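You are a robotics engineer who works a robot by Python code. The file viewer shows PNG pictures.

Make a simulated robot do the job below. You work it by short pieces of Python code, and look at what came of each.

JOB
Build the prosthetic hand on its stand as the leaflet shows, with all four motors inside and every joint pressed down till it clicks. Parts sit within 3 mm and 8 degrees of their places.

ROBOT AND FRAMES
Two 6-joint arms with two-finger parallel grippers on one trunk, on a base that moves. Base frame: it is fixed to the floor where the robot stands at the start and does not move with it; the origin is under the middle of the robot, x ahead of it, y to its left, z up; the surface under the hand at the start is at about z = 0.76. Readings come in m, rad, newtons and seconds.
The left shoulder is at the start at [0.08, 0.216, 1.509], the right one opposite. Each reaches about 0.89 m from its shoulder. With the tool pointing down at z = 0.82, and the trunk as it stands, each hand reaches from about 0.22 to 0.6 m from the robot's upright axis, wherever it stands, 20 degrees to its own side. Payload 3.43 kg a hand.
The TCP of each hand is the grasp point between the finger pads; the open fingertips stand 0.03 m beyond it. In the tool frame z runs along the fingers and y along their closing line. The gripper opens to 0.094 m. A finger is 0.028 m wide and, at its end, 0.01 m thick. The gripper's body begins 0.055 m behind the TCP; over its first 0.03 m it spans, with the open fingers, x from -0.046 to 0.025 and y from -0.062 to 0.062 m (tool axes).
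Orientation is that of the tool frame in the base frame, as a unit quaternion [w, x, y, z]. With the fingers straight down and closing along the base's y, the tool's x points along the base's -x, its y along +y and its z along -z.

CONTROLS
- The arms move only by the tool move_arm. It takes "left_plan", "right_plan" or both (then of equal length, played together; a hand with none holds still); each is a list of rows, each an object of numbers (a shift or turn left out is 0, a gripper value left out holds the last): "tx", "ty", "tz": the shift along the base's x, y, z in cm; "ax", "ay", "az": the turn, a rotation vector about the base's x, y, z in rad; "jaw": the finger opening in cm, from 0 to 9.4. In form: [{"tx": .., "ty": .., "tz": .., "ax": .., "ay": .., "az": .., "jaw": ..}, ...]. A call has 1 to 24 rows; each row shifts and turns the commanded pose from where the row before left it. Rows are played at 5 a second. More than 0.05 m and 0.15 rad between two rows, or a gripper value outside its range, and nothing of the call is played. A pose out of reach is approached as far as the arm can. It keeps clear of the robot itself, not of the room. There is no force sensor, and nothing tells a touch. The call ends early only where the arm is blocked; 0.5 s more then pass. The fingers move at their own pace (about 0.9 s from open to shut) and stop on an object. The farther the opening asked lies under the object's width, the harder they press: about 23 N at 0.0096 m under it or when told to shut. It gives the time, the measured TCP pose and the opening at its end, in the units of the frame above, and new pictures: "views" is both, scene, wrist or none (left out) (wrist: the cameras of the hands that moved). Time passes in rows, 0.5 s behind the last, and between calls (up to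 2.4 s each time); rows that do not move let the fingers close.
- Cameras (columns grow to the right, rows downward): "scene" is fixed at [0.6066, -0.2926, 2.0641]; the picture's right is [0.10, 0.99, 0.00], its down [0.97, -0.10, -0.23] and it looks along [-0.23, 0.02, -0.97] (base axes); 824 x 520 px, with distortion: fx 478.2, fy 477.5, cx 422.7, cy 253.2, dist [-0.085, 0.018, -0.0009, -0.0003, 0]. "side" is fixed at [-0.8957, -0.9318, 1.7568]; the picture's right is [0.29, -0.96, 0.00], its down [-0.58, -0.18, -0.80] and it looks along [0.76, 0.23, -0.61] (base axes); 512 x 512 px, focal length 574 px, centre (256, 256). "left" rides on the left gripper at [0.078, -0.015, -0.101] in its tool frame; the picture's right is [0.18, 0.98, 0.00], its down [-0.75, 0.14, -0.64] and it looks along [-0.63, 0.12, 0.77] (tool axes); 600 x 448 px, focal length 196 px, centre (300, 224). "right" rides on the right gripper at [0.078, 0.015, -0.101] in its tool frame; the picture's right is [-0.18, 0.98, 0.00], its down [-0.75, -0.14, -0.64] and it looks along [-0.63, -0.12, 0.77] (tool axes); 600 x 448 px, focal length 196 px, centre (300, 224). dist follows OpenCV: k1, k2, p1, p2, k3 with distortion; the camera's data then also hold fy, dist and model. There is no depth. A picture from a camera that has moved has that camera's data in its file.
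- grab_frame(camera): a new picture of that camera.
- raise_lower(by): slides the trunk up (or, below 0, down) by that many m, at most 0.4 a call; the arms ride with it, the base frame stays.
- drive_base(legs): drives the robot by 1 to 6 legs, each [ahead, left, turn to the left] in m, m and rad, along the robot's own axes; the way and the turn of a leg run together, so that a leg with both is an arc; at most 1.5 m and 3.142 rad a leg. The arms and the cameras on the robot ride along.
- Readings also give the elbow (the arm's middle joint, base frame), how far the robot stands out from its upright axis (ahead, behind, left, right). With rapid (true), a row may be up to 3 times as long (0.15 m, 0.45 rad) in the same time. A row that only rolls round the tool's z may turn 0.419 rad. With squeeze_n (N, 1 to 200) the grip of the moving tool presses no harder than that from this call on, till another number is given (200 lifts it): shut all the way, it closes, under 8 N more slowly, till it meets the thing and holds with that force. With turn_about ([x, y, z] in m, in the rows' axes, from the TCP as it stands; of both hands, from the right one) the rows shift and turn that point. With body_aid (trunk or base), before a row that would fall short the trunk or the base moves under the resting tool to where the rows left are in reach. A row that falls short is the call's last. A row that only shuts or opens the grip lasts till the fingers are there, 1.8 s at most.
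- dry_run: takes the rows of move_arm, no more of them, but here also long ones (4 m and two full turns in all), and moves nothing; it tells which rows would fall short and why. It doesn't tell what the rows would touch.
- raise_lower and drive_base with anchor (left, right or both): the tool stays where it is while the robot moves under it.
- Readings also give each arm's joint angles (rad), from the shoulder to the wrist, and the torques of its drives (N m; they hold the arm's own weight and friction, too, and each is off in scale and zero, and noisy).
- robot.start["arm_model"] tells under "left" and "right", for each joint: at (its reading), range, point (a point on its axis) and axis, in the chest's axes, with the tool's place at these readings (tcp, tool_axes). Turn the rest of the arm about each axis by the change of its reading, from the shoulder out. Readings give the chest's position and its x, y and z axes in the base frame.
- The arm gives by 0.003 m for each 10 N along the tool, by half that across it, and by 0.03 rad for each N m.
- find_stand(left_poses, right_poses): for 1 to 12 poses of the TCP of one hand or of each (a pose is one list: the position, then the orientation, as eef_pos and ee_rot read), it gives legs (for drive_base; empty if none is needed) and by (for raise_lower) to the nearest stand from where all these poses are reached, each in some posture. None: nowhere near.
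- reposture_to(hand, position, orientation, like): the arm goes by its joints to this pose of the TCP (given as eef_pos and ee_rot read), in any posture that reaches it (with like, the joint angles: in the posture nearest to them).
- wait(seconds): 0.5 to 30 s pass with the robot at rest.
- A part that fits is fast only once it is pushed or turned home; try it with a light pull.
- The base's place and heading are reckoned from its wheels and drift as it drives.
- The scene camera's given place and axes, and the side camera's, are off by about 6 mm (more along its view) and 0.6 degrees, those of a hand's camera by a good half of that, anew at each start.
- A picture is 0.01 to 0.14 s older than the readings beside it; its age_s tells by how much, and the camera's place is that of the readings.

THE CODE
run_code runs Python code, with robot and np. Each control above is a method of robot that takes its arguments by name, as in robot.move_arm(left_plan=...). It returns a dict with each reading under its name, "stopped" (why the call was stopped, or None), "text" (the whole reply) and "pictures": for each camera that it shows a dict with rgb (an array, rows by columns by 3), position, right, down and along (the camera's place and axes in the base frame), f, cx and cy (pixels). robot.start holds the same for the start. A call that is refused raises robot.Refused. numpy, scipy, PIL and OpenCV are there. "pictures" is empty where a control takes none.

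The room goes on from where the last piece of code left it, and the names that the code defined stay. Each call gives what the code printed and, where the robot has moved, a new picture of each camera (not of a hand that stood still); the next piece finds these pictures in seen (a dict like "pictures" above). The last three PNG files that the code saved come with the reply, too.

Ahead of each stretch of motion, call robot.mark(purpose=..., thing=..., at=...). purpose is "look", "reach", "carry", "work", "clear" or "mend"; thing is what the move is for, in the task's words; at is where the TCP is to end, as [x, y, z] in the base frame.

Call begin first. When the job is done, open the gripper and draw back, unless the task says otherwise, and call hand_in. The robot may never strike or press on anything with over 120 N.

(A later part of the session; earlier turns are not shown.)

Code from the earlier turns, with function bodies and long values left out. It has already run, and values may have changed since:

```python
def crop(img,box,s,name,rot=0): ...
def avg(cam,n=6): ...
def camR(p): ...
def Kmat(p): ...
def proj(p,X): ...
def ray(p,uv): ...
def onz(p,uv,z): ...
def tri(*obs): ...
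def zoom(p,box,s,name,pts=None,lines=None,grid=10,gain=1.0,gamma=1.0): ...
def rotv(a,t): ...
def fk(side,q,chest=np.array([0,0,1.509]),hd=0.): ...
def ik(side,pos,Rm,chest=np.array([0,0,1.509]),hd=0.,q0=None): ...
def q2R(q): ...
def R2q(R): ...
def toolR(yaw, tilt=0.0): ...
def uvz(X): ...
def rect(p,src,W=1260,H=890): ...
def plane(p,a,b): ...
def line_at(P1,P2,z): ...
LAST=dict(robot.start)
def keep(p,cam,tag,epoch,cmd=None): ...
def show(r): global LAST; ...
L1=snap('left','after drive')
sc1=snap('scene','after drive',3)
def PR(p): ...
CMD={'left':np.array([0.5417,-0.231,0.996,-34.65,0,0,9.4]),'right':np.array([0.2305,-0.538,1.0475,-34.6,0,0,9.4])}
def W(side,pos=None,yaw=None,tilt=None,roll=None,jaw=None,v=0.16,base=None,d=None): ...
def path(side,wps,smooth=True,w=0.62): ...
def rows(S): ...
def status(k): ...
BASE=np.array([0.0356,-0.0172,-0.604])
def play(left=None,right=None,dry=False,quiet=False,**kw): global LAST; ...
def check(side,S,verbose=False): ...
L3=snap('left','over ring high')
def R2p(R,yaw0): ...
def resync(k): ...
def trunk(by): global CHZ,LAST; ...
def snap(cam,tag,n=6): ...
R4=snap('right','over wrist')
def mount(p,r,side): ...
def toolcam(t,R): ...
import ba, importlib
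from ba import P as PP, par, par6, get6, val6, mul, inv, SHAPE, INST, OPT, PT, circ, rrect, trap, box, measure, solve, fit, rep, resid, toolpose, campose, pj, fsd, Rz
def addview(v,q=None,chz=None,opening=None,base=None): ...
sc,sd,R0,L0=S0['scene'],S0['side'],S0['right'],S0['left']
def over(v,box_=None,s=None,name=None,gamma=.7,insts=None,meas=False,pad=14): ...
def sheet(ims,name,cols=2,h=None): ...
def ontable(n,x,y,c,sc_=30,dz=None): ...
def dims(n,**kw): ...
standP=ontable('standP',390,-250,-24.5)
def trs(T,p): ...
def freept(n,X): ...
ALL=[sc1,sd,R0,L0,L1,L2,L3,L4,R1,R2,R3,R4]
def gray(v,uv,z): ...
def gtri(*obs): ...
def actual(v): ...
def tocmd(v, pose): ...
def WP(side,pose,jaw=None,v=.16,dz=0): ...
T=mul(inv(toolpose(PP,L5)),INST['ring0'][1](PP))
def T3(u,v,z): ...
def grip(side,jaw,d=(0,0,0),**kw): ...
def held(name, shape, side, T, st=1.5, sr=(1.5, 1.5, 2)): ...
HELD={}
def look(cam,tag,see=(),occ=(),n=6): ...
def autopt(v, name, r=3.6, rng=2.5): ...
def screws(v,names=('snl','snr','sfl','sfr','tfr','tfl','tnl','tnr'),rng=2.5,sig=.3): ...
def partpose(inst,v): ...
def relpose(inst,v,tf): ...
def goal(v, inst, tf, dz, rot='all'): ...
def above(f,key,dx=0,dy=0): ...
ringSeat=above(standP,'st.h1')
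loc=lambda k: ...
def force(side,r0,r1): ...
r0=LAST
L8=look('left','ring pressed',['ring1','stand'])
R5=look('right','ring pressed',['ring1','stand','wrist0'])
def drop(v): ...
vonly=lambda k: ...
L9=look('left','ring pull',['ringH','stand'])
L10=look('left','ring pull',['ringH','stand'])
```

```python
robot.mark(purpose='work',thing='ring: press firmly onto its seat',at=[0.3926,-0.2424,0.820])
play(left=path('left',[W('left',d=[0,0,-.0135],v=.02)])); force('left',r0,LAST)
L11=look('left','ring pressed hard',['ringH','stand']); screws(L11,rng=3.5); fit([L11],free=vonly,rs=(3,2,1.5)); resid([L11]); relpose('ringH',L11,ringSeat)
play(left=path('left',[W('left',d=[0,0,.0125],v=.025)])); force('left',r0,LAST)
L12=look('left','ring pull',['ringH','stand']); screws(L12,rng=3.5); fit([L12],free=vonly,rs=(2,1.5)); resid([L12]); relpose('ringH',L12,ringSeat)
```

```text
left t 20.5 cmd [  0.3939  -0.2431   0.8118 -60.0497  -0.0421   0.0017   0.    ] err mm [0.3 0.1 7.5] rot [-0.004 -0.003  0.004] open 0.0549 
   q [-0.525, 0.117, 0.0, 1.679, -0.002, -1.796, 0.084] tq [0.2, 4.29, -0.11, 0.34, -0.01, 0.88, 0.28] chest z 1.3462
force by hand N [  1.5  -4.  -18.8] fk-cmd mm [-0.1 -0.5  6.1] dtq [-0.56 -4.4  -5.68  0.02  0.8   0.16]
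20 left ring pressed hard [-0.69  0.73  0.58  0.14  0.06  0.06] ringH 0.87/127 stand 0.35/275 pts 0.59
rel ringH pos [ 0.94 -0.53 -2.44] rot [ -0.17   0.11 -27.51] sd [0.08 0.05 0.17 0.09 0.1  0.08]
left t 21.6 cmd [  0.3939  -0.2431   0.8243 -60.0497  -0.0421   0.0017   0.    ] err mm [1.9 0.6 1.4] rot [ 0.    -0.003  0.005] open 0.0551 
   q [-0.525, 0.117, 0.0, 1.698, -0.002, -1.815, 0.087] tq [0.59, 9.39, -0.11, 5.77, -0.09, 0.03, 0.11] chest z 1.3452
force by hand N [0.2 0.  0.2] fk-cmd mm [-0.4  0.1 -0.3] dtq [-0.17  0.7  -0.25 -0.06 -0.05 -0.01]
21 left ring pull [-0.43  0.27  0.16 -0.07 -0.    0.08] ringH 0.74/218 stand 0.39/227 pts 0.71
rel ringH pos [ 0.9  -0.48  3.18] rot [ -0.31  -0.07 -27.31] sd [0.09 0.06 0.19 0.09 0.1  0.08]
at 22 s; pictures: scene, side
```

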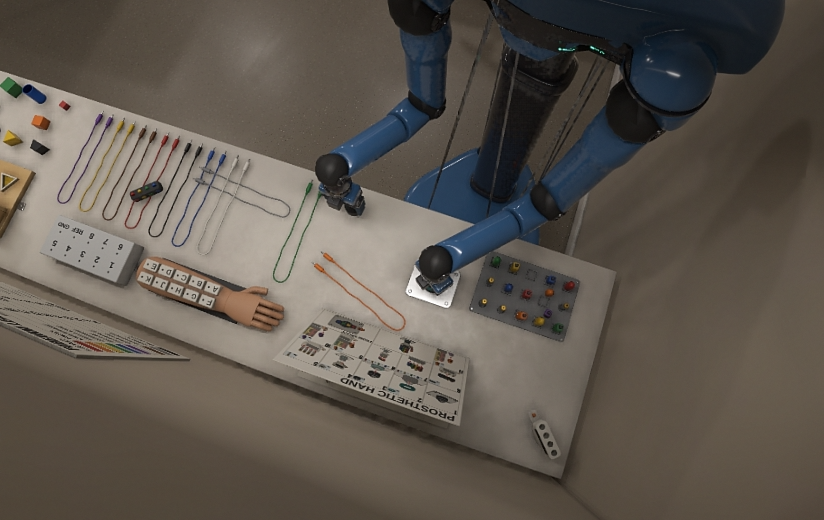

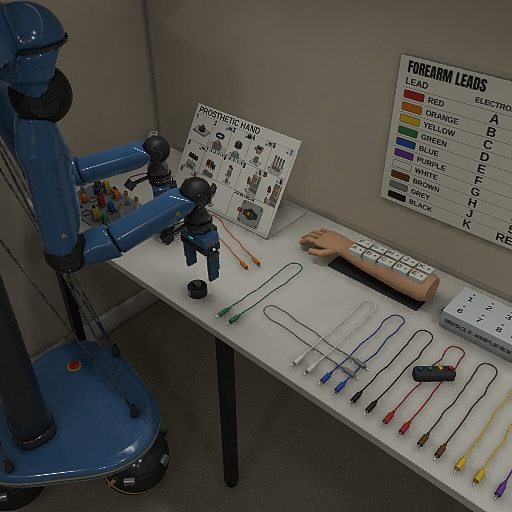

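```python
drop(L11)
held('ringH2','ring','left',(HELD['ringH'](PP)[0],HELD['ringH'](PP)[1]-[0,0,2.7]),sr=(1.5,1.5,0)); L12['see']=['ringH2','stand']
fit([L12],free=loc,rs=(2.5,1.5)); resid([L12]); y=relpose('ringH2',L12,ringSeat)
robot.mark(purpose='carry',thing='ring: set on its seat',at=[0.3926,-0.2424,0.819])
g=goal(L12,'ringH2',ringSeat,-0.3,None); print(g-CMD['left'][:6])
play(left=path('left',[WP('left',g,v=.02)]))
robot.mark(purpose='clear',thing='ring',at=[0.3926,-0.2424,0.865])
grip('left',6.8,quiet=True)
play(left=path('left',[W('left',d=[0,0,.05],v=.1)]))
par6('ring1',(.8,.8,1),(.3,.3,0),reset=True)
L13=look('left','ring on stand',['ring1','stand']); screws(L13)
fit([L13],free=lambda k:k.startswith('v') or k.startswith('ring1'),rs=(2,1.5)); resid([L13]); rep('ring1')
R5=look('right','ring on stand',['ring1','stand','wrist0']); screws(R5); fit([R5],free=vonly)
sheet([over(L13,(245,110,355,205),6.5),over(R5,(510,150,600,250),6)],'a.png')
```

```text
21 left ring pull [-0.43  0.27  0.16 -0.07 -0.    0.08] stand 0.40/224 ringH2 0.35/267 pts 0.70
rel ringH2 pos [ 0.51 -0.19  5.73] rot [ -0.49  -0.35 -27.31] sd [0.19 0.11 0.34 0.44 0.41 0.08]
[-0.0004  0.0004 -0.006   0.      0.      0.    ]
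left t 22.4 cmd [  0.3935  -0.2427   0.8183 -60.0497  -0.0421   0.0017   0.    ] err mm [-0.4  1.4  2.1] rot [-0.003 -0.004  0.005] open 0.0551 
   q [-0.527, 0.112, 0.0, 1.688, -0.002, -1.798, 0.089] tq [0.82, 8.05, -0.09, 4.17, 0.15, 0.47, 0.08] chest z 1.3453
left t 24.5 cmd [  0.3935  -0.2427   0.8683 -60.0497  -0.0421   0.0017   6.8   ] err mm [-0.8  1.4  0.1] rot [-0.001 -0.005 -0.004] open 0.0677 
   q [-0.527, 0.134, 0.0, 1.817, -0.002, -1.95, 0.08] tq [0.74, 9.32, 0.03, 5.7, -0.06, -0.05, 0.1] chest z 1.3452
22 left ring on stand [-0.43 -0.23 -0.13  0.07 -0.07  0.1 ] ring1 0.38/263 stand 0.60/277 pts 0.51
ring1 .x=-0.60(0.17) .y=-0.18(0.12) .z=1.12(0.41) .a=-0.02(0.28) .b=0.02(0.27)
at 24 s; pictures: scene, left, side, a.png
```

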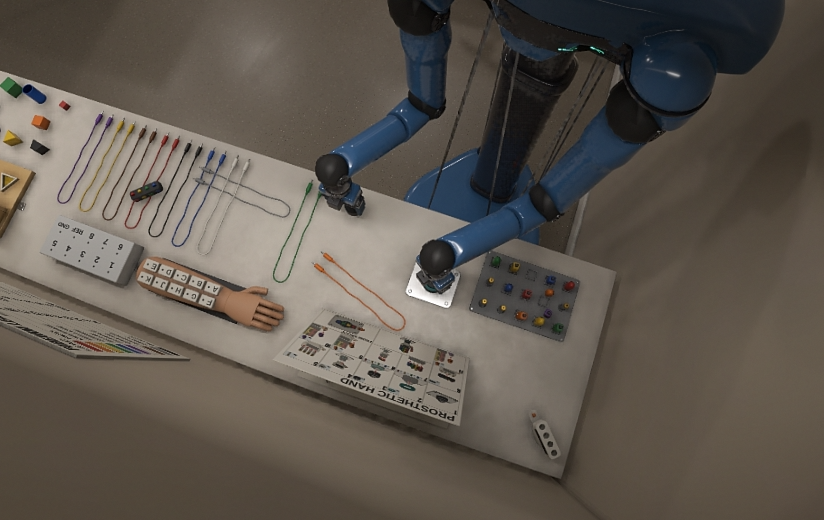

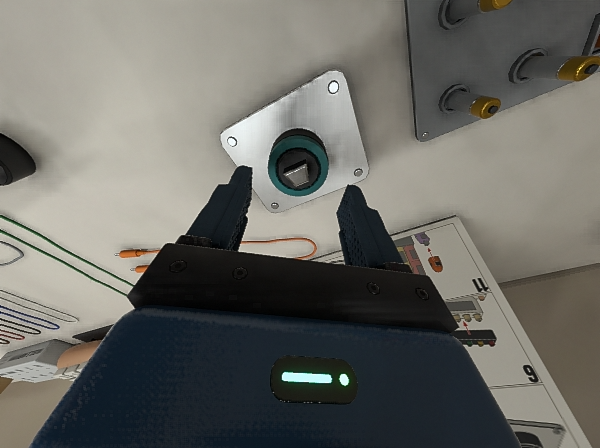

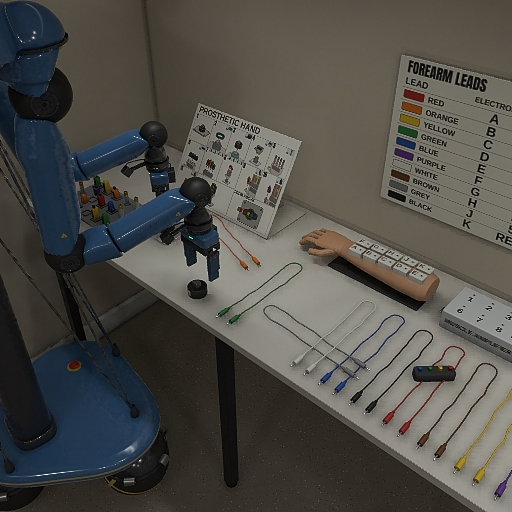

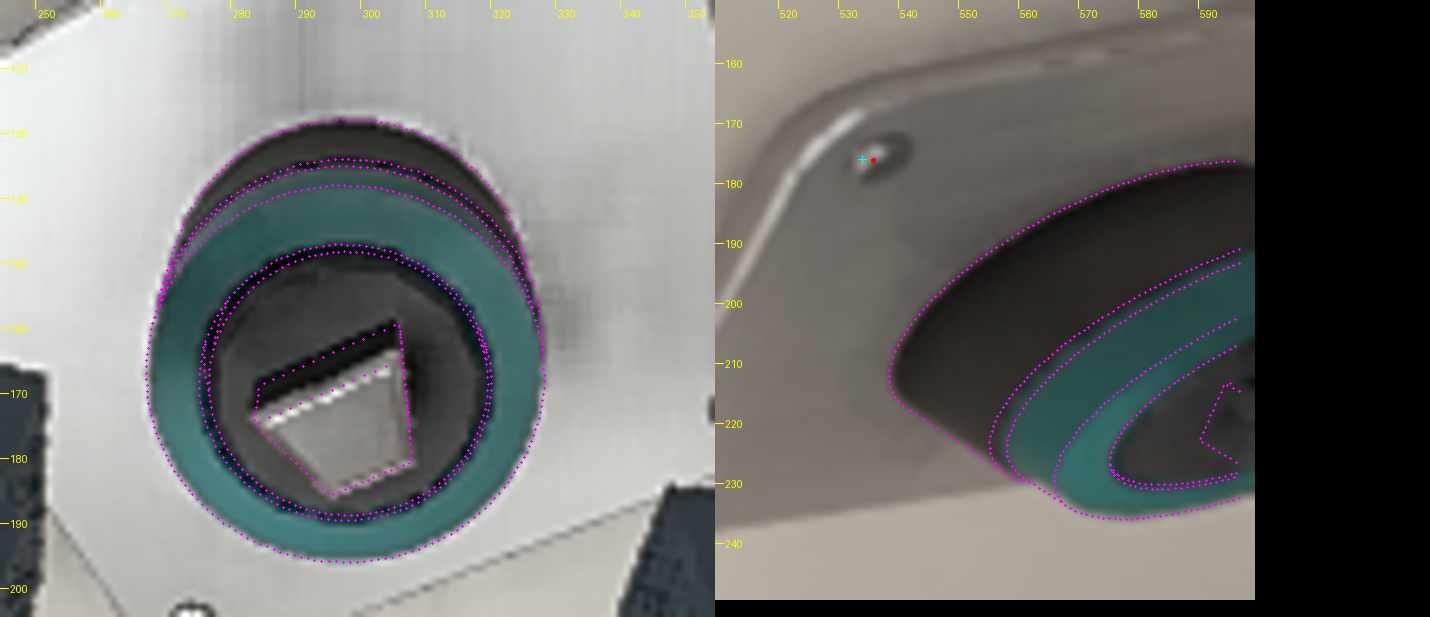

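```python
R5['pts']={}
def peg(G,p,z0,z1,x=0,y=0):
    d,w,n,c=G[p+'d'],G[p+'w'],G[p+'n'],G[p+'c']; x=x+G[p+'x']
    return [trap(d,w,n,z0,x,y),trap(d,w,n,z1-c,x,y),trap(d-2*c,w-2.6*c,n-1.5*c,z1,x,y)]
dims('st',pd=(15.5,1),pw=(22.5,1.5),pn=(12.5,1.5),pc=(1,.3),px=(0,.5),c1=(1.5,.7),c2=(1.5,.7),hp=(8,1.5),h1=(30,1),h2=(39,1),h3=(50,1))
SHAPE['stand']=lambda G:[[circ(G['st.r1'],G['st.hp']),circ(G['st.r1'],G['st.h1']-G['st.c1']),circ(G['st.r1']-G['st.c1'],G['st.h1'])],[circ(G['st.r2'],G['st.h1']),circ(G['st.r2'],G['st.h2']-G['st.c2']),circ(G['st.r2']-G['st.c2'],G['st.h2'])],peg(G,'st.p',G['st.h2'],G['st.h3'])]
SHAPE['wrist']=lambda G:[[circ(G['wr.r'],G['wr.b']),circ(G['wr.r'],G['wr.h']-G['wr.ch']),circ(G['wr.r']-G['wr.ch'],G['wr.h'])],peg(G,'st.p',G['wr.h'],G['wr.h']+G['st.h3']-G['st.h2'])]
OPT['stand']={}; OPT['wrist']={}
dims('wr',r=(25.7,1),h=(27,2),ch=(2,.5),b=(1.5,.7))
PP['wrist0.c']=-32
fit(ALL,rs=(1.5,1.2,1.0,1.0)); rep('heleft','heright','tab','standP','st.','wr','ring1')
sheet([over(v,insts=[i],s=s,pad=3) for v,i,s in ((L13,'stand',7),(R4,'wrist0',7),(R0,'stand',7))],'a.png',3)
print(check('left',np.array([[0.822,-0.0025,0.842,18,0,0,6]]),True))
```

```text
heleft .x=-1.79(0.44) .y=1.87(0.24) .z=1.08(0.68) .a=-0.05(0.06) .b=-0.05(0.07) .c=-0.14(0.08)
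heright .x=-1.52(0.51) .y=2.64(0.32) .z=2.57(0.79) .a=-0.18(0.08) .b=0.07(0.10) .c=-0.03(0.10)
tab .z=758.82(0.81)
standP .x=392.76(0.37) .y=-242.19(0.37) .c=-24.57(0.09)
st. sx=42.32(0.08) sy=52.60(0.10) hp=8.54(0.33) r1=28.89(0.05) h1=29.74(0.32) r2=20.06(0.05) h2=39.65(0.31) pd=16.01(0.08) pw=22.23(0.12) pn=12.83(0.11) h3=51.76(0.32) hs=-1.03(0.14) px=0.06(0.06) pc=1.07(0.04) c1=1.16(0.04) c2=1.79(0.05)
wr .r=25.74(0.07) .h=23.76(0.54) .ch=-0.02(0.05) .h3=38.59(0.00) ist0.x=152.15(0.60) ist0.y=-445.73(0.72) ist0.c=-31.30(0.47) .b=1.15(0.54)
ring1 .x=-0.57(0.10) .y=-0.21(0.09) .z=0.13(0.19) .a=-0.04(0.25) .b=-0.10(0.23)
left ok True margin 0.447 min elbow 0.48 q end [ 0.4099  0.8925  0.      0.482  -0.0001 -1.3746  0.5083]
True
at 24 s; pictures: a.png
```

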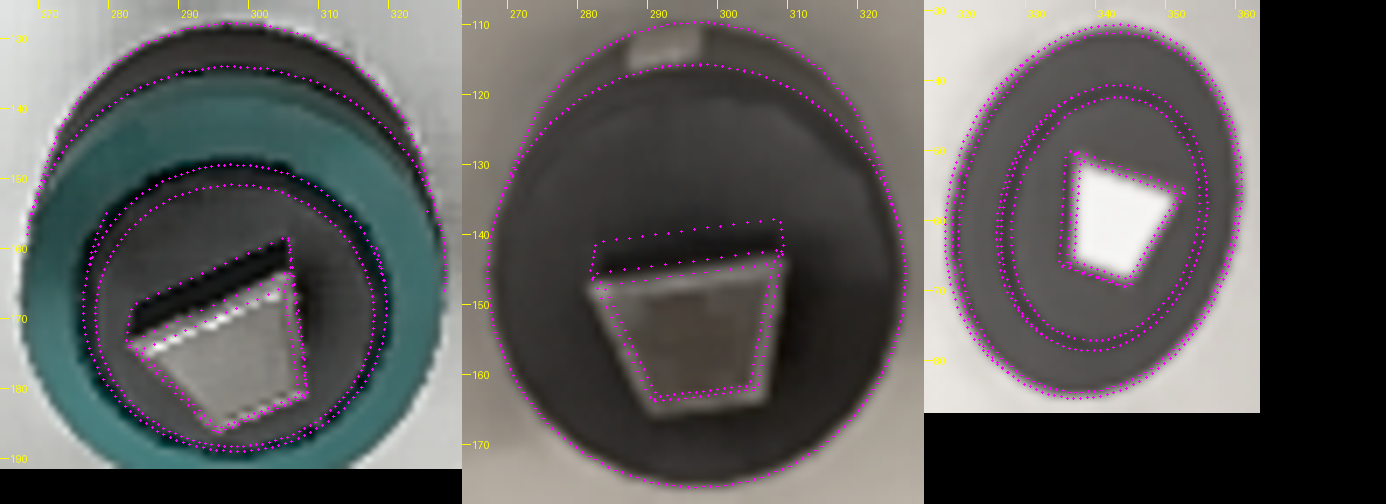

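```python
dims('wr',h=(26,1),ch=(2,.05),b=(1.2,.5))
fit(ALL,rs=(1.5,1.0)); rep('wr')
robot.mark(purpose='reach',thing='wrist piece (right hand), palm (left hand)',at=[0.152,-0.446,0.795])
gR=tocmd(R5,[PP['wrist0.x']/1000,PP['wrist0.y']/1000,PP['tab.z']/1000+.0355,PP['wrist0.c'],0,0])
SR=path('right',[WP('right',gR,7.0,.05,dz=.04),WP('right',gR,6.8,.04)])
SL=path('left',[W('left',T3(.485,.01,.882),yaw=-45,v=.16),W('left',T3(.56,.20,.884),yaw=-15,v=.22),W('left',[0.80,-0.009,0.886],yaw=18,jaw=5.6,v=.18)])
play(SL,SR)
R6=look('right','at wrist',['wrist0']); fit([R6],free=vonly,rs=(3,2,1.2)); T=mul(inv(toolpose(PP,R6)),INST['wrist0'][1](PP)); print('wrist in tool',T[1],T[0])
L14=look('left','over palm',[])
sheet([over(R6,(240,130,360,250),6),zoom(L14,(240,130,360,260),6,None,gamma=.8)],'a.png')
```

```text
wr .r=25.68(0.07) .h=26.16(0.46) .ch=2.01(0.04) .h3=38.59(0.00) ist0.x=152.30(0.60) ist0.y=-445.65(0.72) ist0.c=-30.82(0.43) .b=0.88(0.42)
  bad left [  0.4527  -0.1864   0.8813 -43.6041  -0.0421   0.0017   6.8   ] [-0.3171  0.105   0.      1.8972  0.0003 -2.0029  0.1602] 3.3690292685066364e-06
  bad left [  0.4828  -0.1578   0.8825 -37.2154  -0.0421   0.0017   6.8   ] [-0.2072  0.0993  0.      1.9077  0.0002 -2.0071  0.1617] 0.00018926619569995144
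  bad left [  0.5141  -0.1279   0.8829 -30.863   -0.0421   0.0017   6.8   ] [-0.0927  0.106   0.      1.9009  0.0002 -2.0071  0.1581] 0.0001502992369837472
  bad left [  0.5454  -0.098    0.8834 -24.5106  -0.0421   0.0017   6.8   ] [ 0.0189  0.1257  0.      1.8778  0.0002 -2.0043  0.1574] 4.14067938901329e-07
  bad left [  0.5767  -0.0682   0.8838 -18.1595  -0.0421   0.0017   6.7997] [ 0.1251  0.1571  0.      1.8387  0.0002 -1.9966  0.1621] 6.609115246639471e-08
Traceback (most recent call last):
  File "code33", line 8, in <module>
    play(SL,SR)
    ~~~~^^^^^^^
  File "code15", line 18, in play
    assert ok
           ^^
AssertionError
at 24 s; pictures: none, as the robot has not moved
```

```python
gR=tocmd(R5,[PP['wrist0.x']/1000,PP['wrist0.y']/1000,PP['tab.z']/1000+.0355,PP['wrist0.c'],0,0])
SR=path('right',[WP('right',gR,7.0,.05,dz=.04),WP('right',gR,6.8,.04)])
SL=path('left',[W('left',T3(.50,.03,.868),yaw=-45,v=.16),W('left',T3(.57,.21,.869),yaw=-15,v=.22),W('left',T3(.66,.27,.886),yaw=5,jaw=6,v=.2),W('left',[0.81,-0.006,0.886],yaw=18,jaw=5.6,v=.15)])
play(SL,SR)
R6=look('right','at wrist',['wrist0']); fit([R6],free=vonly,rs=(3,2,1.2)); T=mul(inv(toolpose(PP,R6)),INST['wrist0'][1](PP)); print('wrist in tool',T[1],T[0])
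L14=look('left','over palm',[])
sheet([over(R6,(240,130,360,250),6),zoom(L14,(240,130,360,260),6,None,gamma=.8)],'a.png')
```

```text
left t 28.3 cmd [ 0.81   -0.006   0.886  18.     -0.0421  0.0017  5.6   ] err mm [-1.2  1.  -0.4] rot [0.002 0.002 0.003] open 0.0562 
   q [0.401, 0.764, 0.0, 0.867, -0.002, -1.634, 0.52] tq [0.38, 17.82, -0.11, 6.07, -0.06, 0.0, 0.12] chest z 1.3439
right t 28.3 cmd [  0.1529  -0.4452   0.7943 -30.7331  -0.0769  -0.0233   6.8   ] err mm [ 1.7 -0.8 -0.1] rot [0.002 0.004 0.004] open 0.0685 
   q [0.26, -0.234, 0.0, 1.969, -0.002, -1.742, -0.332] tq [-0.51, 4.39, 0.67, 7.19, -0.06, 0.06, 0.02] chest z 1.3439
wrist in tool [ 0.3958 -0.1316 35.1869] [[-1.     -0.005   0.006 ]
 [-0.005   1.      0.0002]
 [-0.006   0.0001 -1.    ]]
at 28 s; pictures: scene, right, left, side, a.png
```

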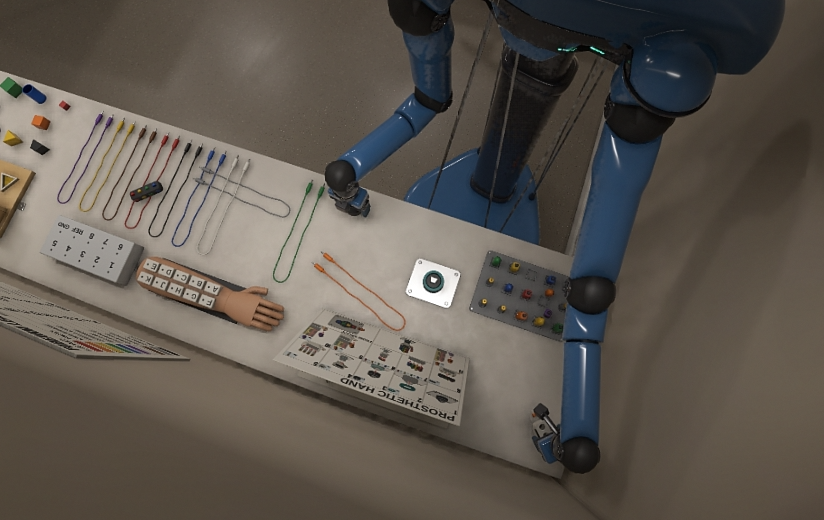

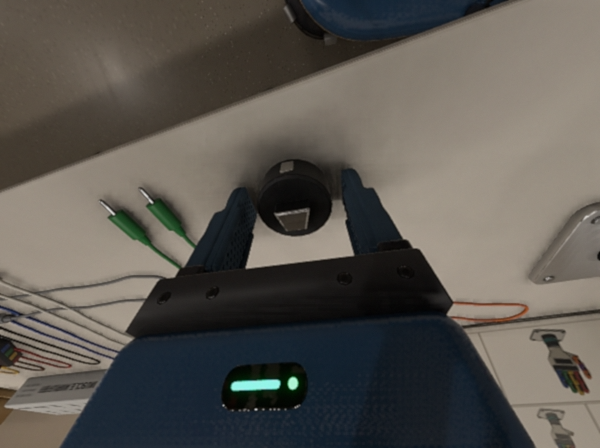

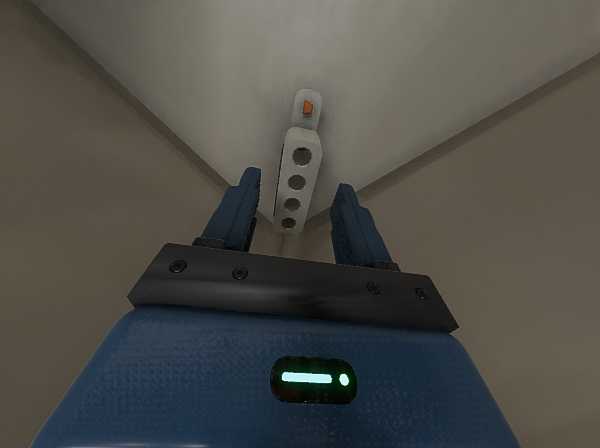

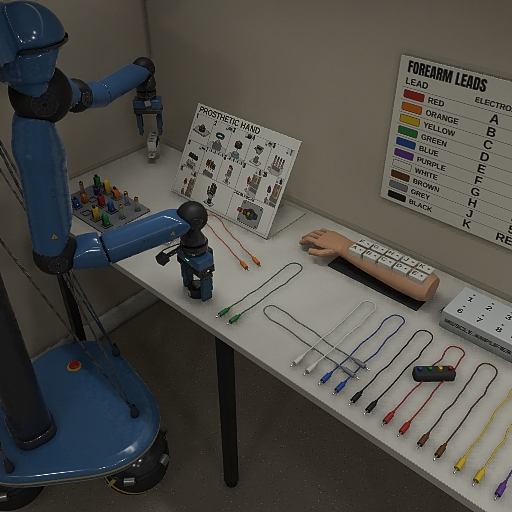

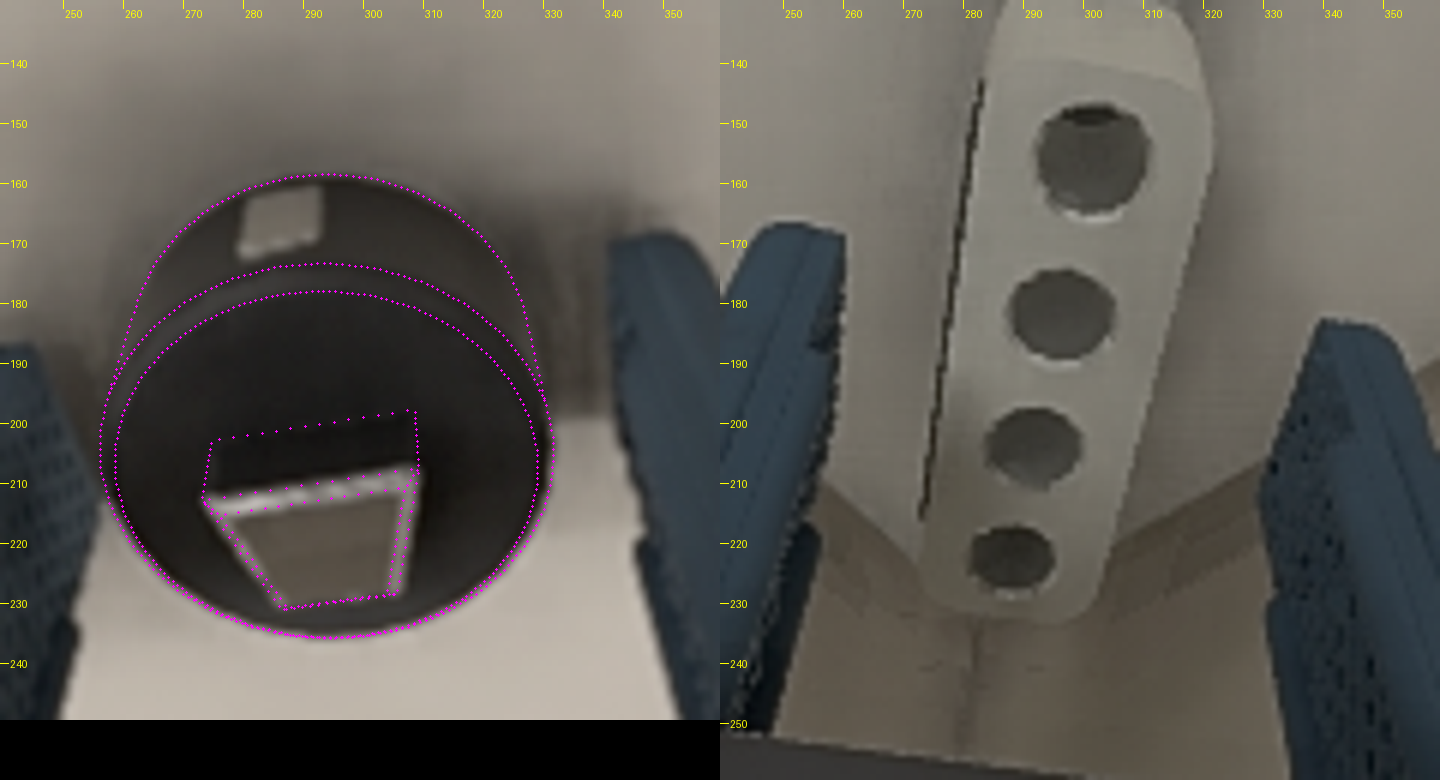

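```python
grip('right',0); assert .045<LAST['right_opening']<.055
held('wristH','wrist','right',(T[0],T[1]*[1,0,1]),st=(1,.7,1),sr=(.7,.7,2))
robot.mark(purpose='carry',thing='wrist piece',at=[0.3928,-0.2422,0.834])
wristSeat=above(standP,'st.h2')
hv=goal(R6,'wristH',wristSeat,25,'yaw'); print(hv)
play(right=path('right',[W('right',d=[0,0,.03],v=.1),W('right',(CMD['right'][:3]+hv[:3])/2*[1,1,0]+[0,0,.866],yaw=-27,v=.2),WP('right',hv,v=.15,dz=.004),WP('right',hv,v=.03)]))
R7=look('right','wrist over stand',['wristH','stand','ring1']); screws(R7,rng=3.5)
fit([R7],free=loc,rs=(3,2,1.5)); fit(ALL,rs=(1.2,)); resid([R7]); rep('wristH','ep101','heright'); relpose('wristH',R7,wristSeat)
over(R7,(215,105,385,250),5.5,'a.png')
```

```text
right t 29.7 cmd [  0.1529  -0.4452   0.7943 -30.7331  -0.0769  -0.0233   0.    ] err mm [ 2.  -1.1  0.2] rot [0.003 0.006 0.004] open 0.0513 
   q [0.258, -0.232, 0.0, 1.969, -0.002, -1.744, -0.33] tq [-0.57, 4.71, 0.75, 7.17, 0.01, 0.03, 0.0] chest z 1.3439
[  0.3934  -0.2418   0.8589 -24.4704  -0.0769  -0.0233]
right t 32.7 cmd [  0.3934  -0.2418   0.8589 -24.4704  -0.0769  -0.0233   0.    ] err mm [ 2.9 -1.1  0.2] rot [ 0.004  0.002 -0.002] open 0.0513 
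   q [-0.595, 0.19, 0.0, 1.71, 0.005, -1.902, 0.422] tq [-0.63, 11.85, 0.75, 7.01, 0.09, 0.21, 0.02] chest z 1.3439
26 right wrist over stand [ 0.17  0.42  0.18  0.09 -0.08  0.  ] wristH 0.28/298 stand 0.37/125 ring1 0.28/100 pts 1.24
wristH .x=0.67(0.40) .y=0.42(0.19) .z=-0.55(0.64) .a=0.28(0.25) .b=0.56(0.19) .c=0.35(0.57)
ep101 .x=-0.78(0.80) .y=0.24(0.81) .z=0.89(0.62) .a=0.00(0.04) .b=-0.03(0.04) .c=-0.01(0.07)
heright .x=-1.70(0.41) .y=2.51(0.27) .z=3.38(0.62) .a=-0.20(0.07) .b=-0.03(0.08) .c=-0.01(0.08)
rel wristH pos [ 0.22  1.53 26.15] rot [0.6  0.37 0.02] sd [0.26 0.17 0.54 0.26 0.22 0.57]
at 33 s; pictures: scene, right, side, a.png
```

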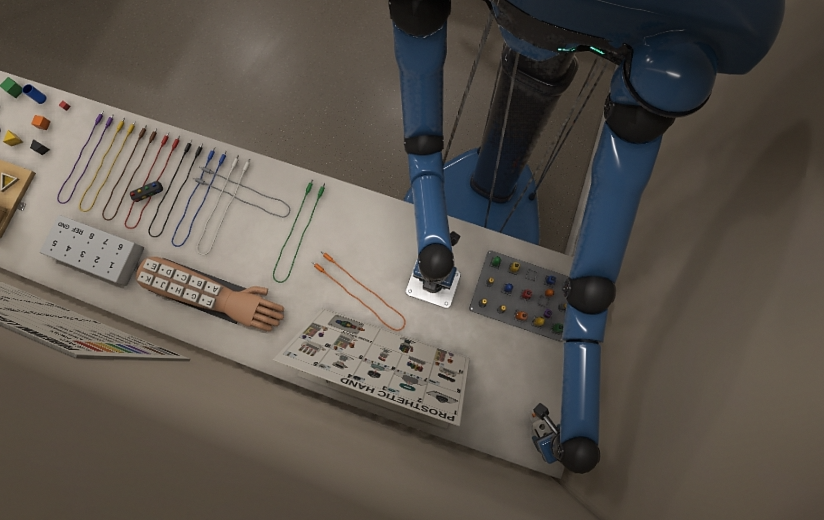

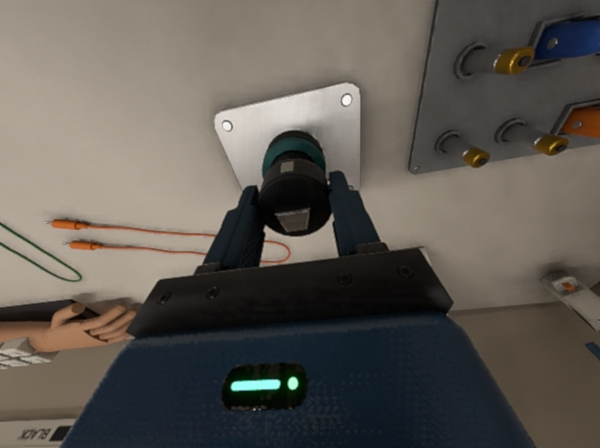

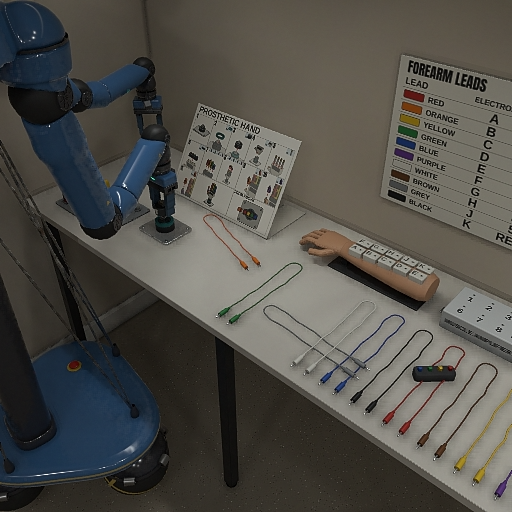

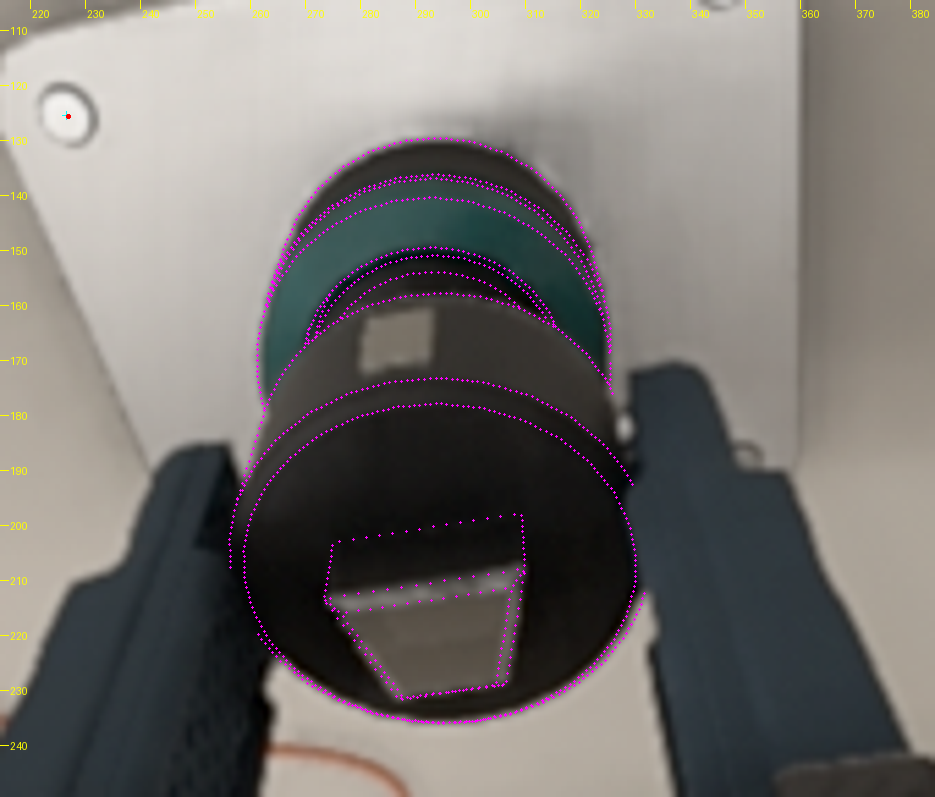

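```python
def check_view(side,tag,see,inst,tf,occ=(),rs=(2.5,1.5,1.2),free=None):
    v=look(side,tag,see,occ); screws(v,rng=3.5); fit([v],free=free or vonly,rs=rs); screws(v,rng=2); fit([v],free=free or vonly,rs=(1.2,)); resid([v]); return v,relpose(inst,v,tf)
play(right=path('right',[WP('right',goal(R7,'wristH',wristSeat,14),v=.025)])); r0=LAST
R8,y=check_view('right','wrist near',['wristH','stand','ring1'],'wristH',wristSeat)
if np.hypot(*y[:2])<1.2:
    robot.mark(purpose='work',thing='wrist piece: press onto the peg',at=[0.3928,-0.2422,0.834])
    play(right=path('right',[WP('right',goal(R8,'wristH',wristSeat,11.5),v=.015),WP('right',goal(R8,'wristH',wristSeat,0),v=.015)])); force('right',r0,LAST)
    R9,y=check_view('right','wrist on',['wristH','stand','ring1'],'wristH',wristSeat)
    over(R9,(235,125,365,250),5.5,'a.png')
```

```text
right t 33.7 cmd [  0.3925  -0.2426   0.8467 -24.4872   0.2931   0.5763   0.    ] err mm [2.1 0.  0.4] rot [ 0.006  0.004 -0.002] open 0.0513 
   q [-0.597, 0.18, 0.0, 1.686, -0.003, -1.869, 0.421] tq [-0.41, 10.99, 0.68, 7.5, -0.01, 0.14, -0.06] chest z 1.3439
27 right wrist near [ 0.1   0.21 -0.64 -0.03 -0.03 -0.05] wristH 0.28/298 stand 0.30/110 ring1 0.35/73 pts 0.44
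rel wristH pos [-0.83 -0.33 13.63] rot [ 0.05  0.24 -0.01] sd [0.11 0.09 0.32 0.1  0.11 0.09]
right t 35.1 cmd [  0.3932  -0.2426   0.8331 -24.4751   0.5323   0.6264   0.    ] err mm [1.8 0.3 0.8] rot [ 0.002  0.005 -0.   ] open 0.0513 
   q [-0.602, 0.173, 0.0, 1.655, -0.01, -1.829, 0.422] tq [-0.31, 11.84, 0.77, 7.18, -0.11, 0.67, 0.01] chest z 1.3439
force by hand N [ 2.7 -0.5 -1.9] fk-cmd mm [ 0.7 -0.1  0. ] dtq [ 0.1   0.85 -0.32 -0.1   0.53  0.07]
28 right wrist on [-0.15  0.46 -0.46 -0.01 -0.07 -0.  ] wristH 0.29/287 stand 0.34/104 ring1 0.29/74 pts 0.55
rel wristH pos [-1.34  0.2   1.13] rot [-0.23 -0.06  0.17] sd [0.1  0.08 0.3  0.1  0.1  0.08]
at 35 s; pictures: scene, right, side, a.png
```

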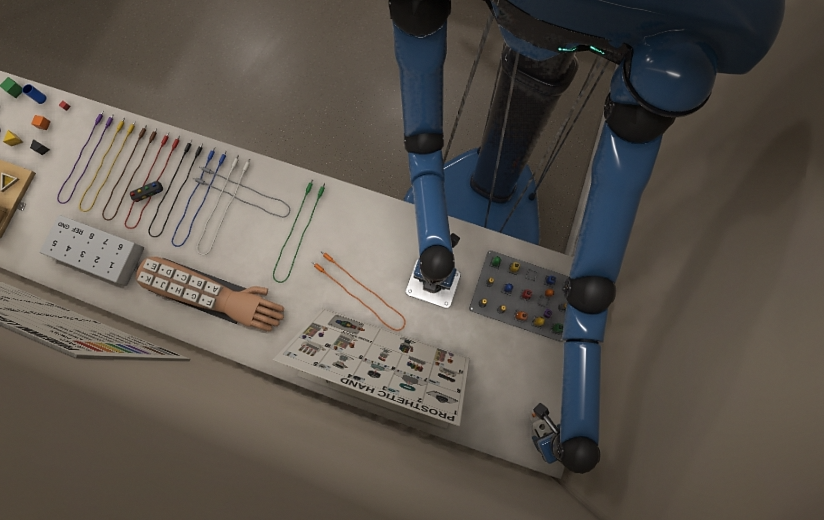

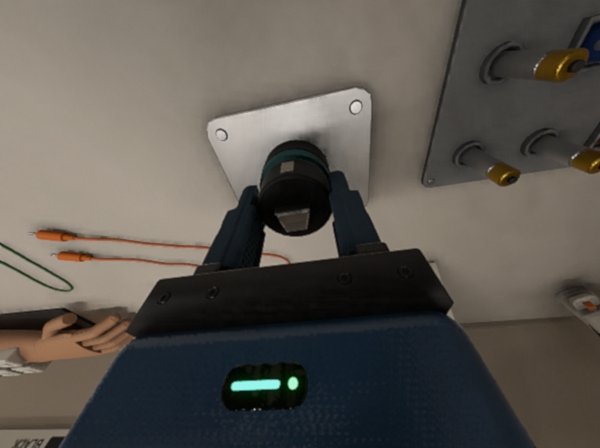

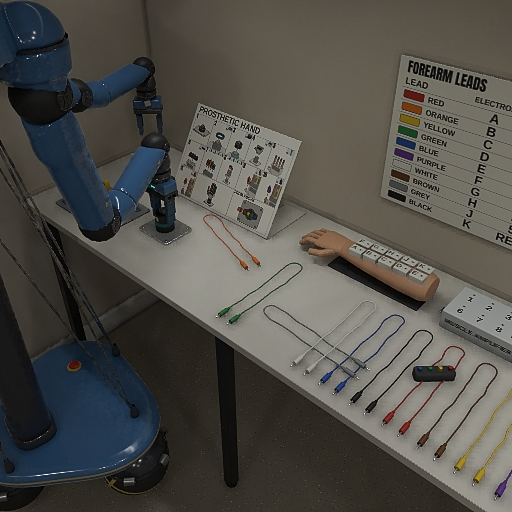

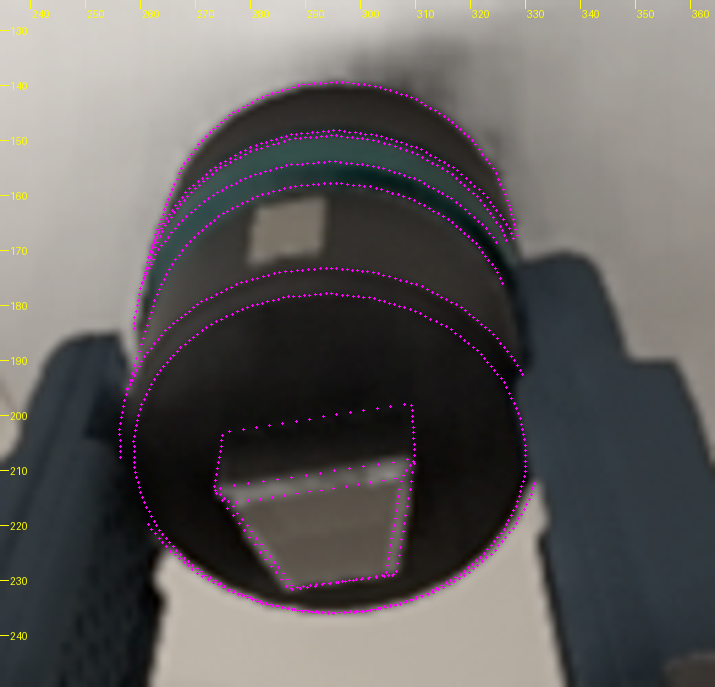

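```python
play(right=path('right',[W('right',d=[-.0005,.0002,-.0055],v=.012)])); force('right',r0,LAST)
R10,y=check_view('right','wrist pressed',['wristH','stand','ring1'],'wristH',wristSeat)
robot.mark(purpose='work',thing='wrist piece: light pull test',at=[0.3928,-0.2422,0.835])
play(right=path('right',[W('right',d=[0,0,.0085],v=.02)])); force('right',r0,LAST)
R11,y=check_view('right','wrist pull',['wristH','stand','ring1'],'wristH',wristSeat)
```

```text
right t 36.0 cmd [  0.3927  -0.2424   0.8276 -24.4751   0.5323   0.6264   0.    ] err mm [2.  0.2 6.2] rot [0.009 0.001 0.002] open 0.0513 
   q [-0.599, 0.171, 0.0, 1.653, -0.003, -1.824, 0.421] tq [0.29, 8.14, 0.92, 3.52, -0.61, 0.71, 0.03] chest z 1.3444
force by hand N [  3.1  -2.8 -12.7] fk-cmd mm [ 0.9 -0.2  4. ] dtq [ 0.7  -2.85 -3.98 -0.6   0.57  0.09]
29 right wrist pressed [ 0.14  0.19  0.26 -0.   -0.11 -0.15] wristH 0.33/283 stand 0.32/104 ring1 0.31/74 pts 1.32
rel wristH pos [-1.36  0.32  0.38] rot [0.18 0.02 0.01] sd [0.1  0.08 0.3  0.1  0.1  0.09]
right t 37.1 cmd [  0.3927  -0.2424   0.8361 -24.4751   0.5323   0.6264   0.    ] err mm [ 2.1  0.1 -2.3] rot [0.009 0.003 0.002] open 0.0513 
   q [-0.599, 0.169, 0.0, 1.66, -0.003, -1.827, 0.421] tq [0.92, 14.26, 0.86, 9.91, -0.85, 0.26, -0.02] chest z 1.3451
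force by hand N [ 0.5 -4.   7.3] fk-cmd mm [ 0.4 -0.2 -3.1] dtq [ 1.33  3.27  2.41 -0.84  0.12  0.04]
30 right wrist pull [ 0.36  0.29 -0.41  0.01 -0.15 -0.1 ] wristH 0.33/281 stand 0.31/102 ring1 0.29/75 pts 1.19
rel wristH pos [-1.59  0.34  1.09] rot [ 0.25 -0.11  0.06] sd [0.1  0.08 0.3  0.1  0.1  0.09]
at 37 s; pictures: scene, side
```

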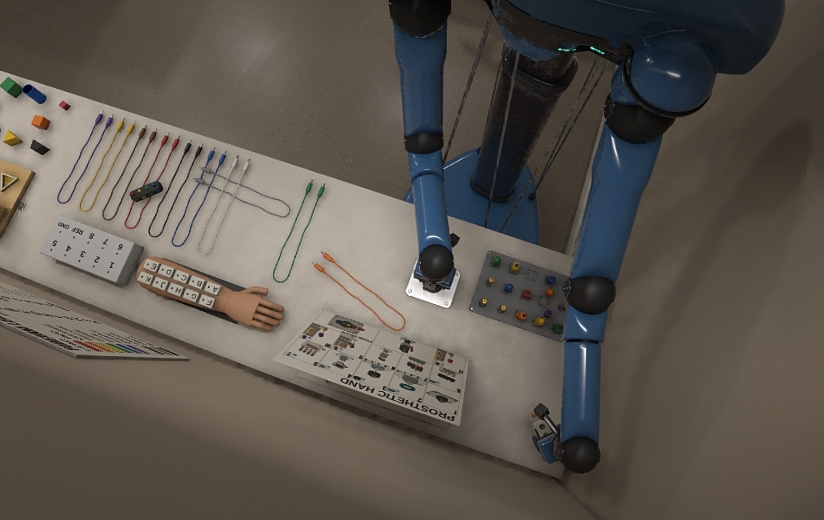

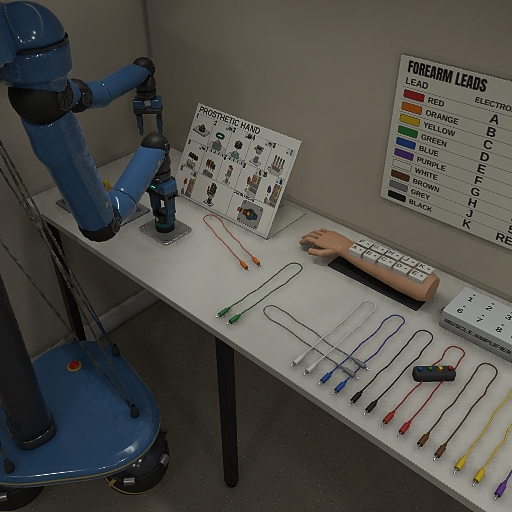

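```python
def obs_pose(camxyz,yaw,tilt):
    p=np.array([0,0,0,yaw,tilt,0.]); R=PR(p); p[:3]=camxyz-R@ba.handeye(PP,'right')[1]/1000; return p
def pj_pose(side,p,X):
    C=mul((PR(p),p[:3]*1000),ba.handeye(PP,side)); return pj(R7,C,np.array(X,float))
SU,SV=uvz(standP(PP)[1]/1000)[:2]; print(SU,SV)
OB=obs_pose(T3(SU-.135,SV-.193,.935),-5,48); print(OB,uvz(OB[:3]))
print(pj_pose('right',OB,[T3(SU,SV+dv,z)*1000 for dv,z in ((0,.76),(0,.825),(0,.9),(.045,.9),(-.045,.9),(0,1.0))]))
for chz in (1.344,1.43,1.509): print(ik('right',OB[:3],PR(OB),np.array([BASE[0],BASE[1],chz]),BASE[2],LAST['right_joint angles']))
# palm model
dims('pm',h=(78,2),a=(14,1.5),b=(44,3),r=(6,2),p=(22.7,1),hr=(7.5,1),ty=(62,4),tz=(36,4),td=(7,1),tw=(9,1.5),tn=(5.5,1.5),tc=(.5,.2),tx=(0,.5),th=(7,1.5),h2=(45,4))
def palmshape(G):
    o=[[rrect(G['pm.a'],G['pm.b'],G['pm.r'],G['pm.h2']),rrect(G['pm.a'],G['pm.b'],G['pm.r'],G['pm.h'])]]
    o+=[[circ(G['pm.hr'],G['pm.h']+.01,0,(1.5-i)*G['pm.p'],20)] for i in range(4)]
    return o+[peg(G,'pm.t',G['pm.tz'],G['pm.tz']+G['pm.th'],0,G['pm.ty'])]
SHAPE['palm']=palmshape; OPT['palm']={0:dict(no=(0,))}
INST['palm0']=('palm',ontable('palm0',822,-2.5,108))
for i in range(4): PT['H%d'%i]=lambda G,v,i=i:trs(INST['palm0'][1](G),[0,(1.5-i)*G['pm.p'],G['pm.h']])
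PT['TP']=lambda G,v:trs(INST['palm0'][1](G),[0,G['pm.ty'],G['pm.tz']+G['pm.th']])
for v in (sc1,sd,L1):
    v['pts']['H0']=v['pts'].pop('h0'); v['pts']['H3']=v['pts'].pop('h3')
L14['pts']=dict(H0=(301.6,155.8),H1=(296.3,182),H2=(291.6,204.2),H3=(288,222.7)); L1['pts']['TP']=(455.3,202,1); sc1['pts']['TP']=(533.5,414.4,1)
solve(ALL,it=3); rep('pm','palm0')
sheet([over(L14,(270,80,340,240),5,insts=['palm0']),over(L1,(435,180,505,260),9,insts=['palm0']),over(L3,(315,150,365,230),9,insts=['palm0'])],'a.png',3)
```

```text
0.4583673993725152 -0.05520144282377544
[ 0.311  -0.3892  0.9264 -5.     48.      0.    ] [ 0.4456 -0.2228  0.9264]
[[442.0152  22.5848]
 [454.0295  89.5203]
 [468.3749 169.4429]
 [504.7913 166.5239]
 [427.4925 172.7198]
 [488.3558 280.7629]]
(array([ 0.0414, -0.3377,  0.    ,  2.2564,  0.4362, -1.1978, -0.5639]), np.float64(3.371219153864155e-11))
(array([ 0.0413, -0.361 ,  0.    ,  2.0021,  0.5049, -0.9499, -0.7067]), np.float64(1.2049564424959724e-08))
(array([ 0.0412, -0.3251,  0.    ,  1.7249,  0.6189, -0.7451, -0.8779]), np.float64(4.1611236811441286e-13))
pm .h=77.22(0.75) .a=14.00(0.00) .b=44.00(0.00) .r=6.00(0.00) .p=22.66(0.20) .hr=7.50(0.00) .ty=61.23(2.10) .tz=34.97(2.56) .td=7.00(0.00) .tw=9.00(0.00) .tn=5.50(0.00) .tc=0.50(0.00) .tx=0.00(0.00) .th=6.86(1.44) .h2=45.00(0.00)
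palm0 .x=821.32(0.75) .y=-1.56(0.53) .c=108.04(0.33)
at 37 s; pictures: a.png
```

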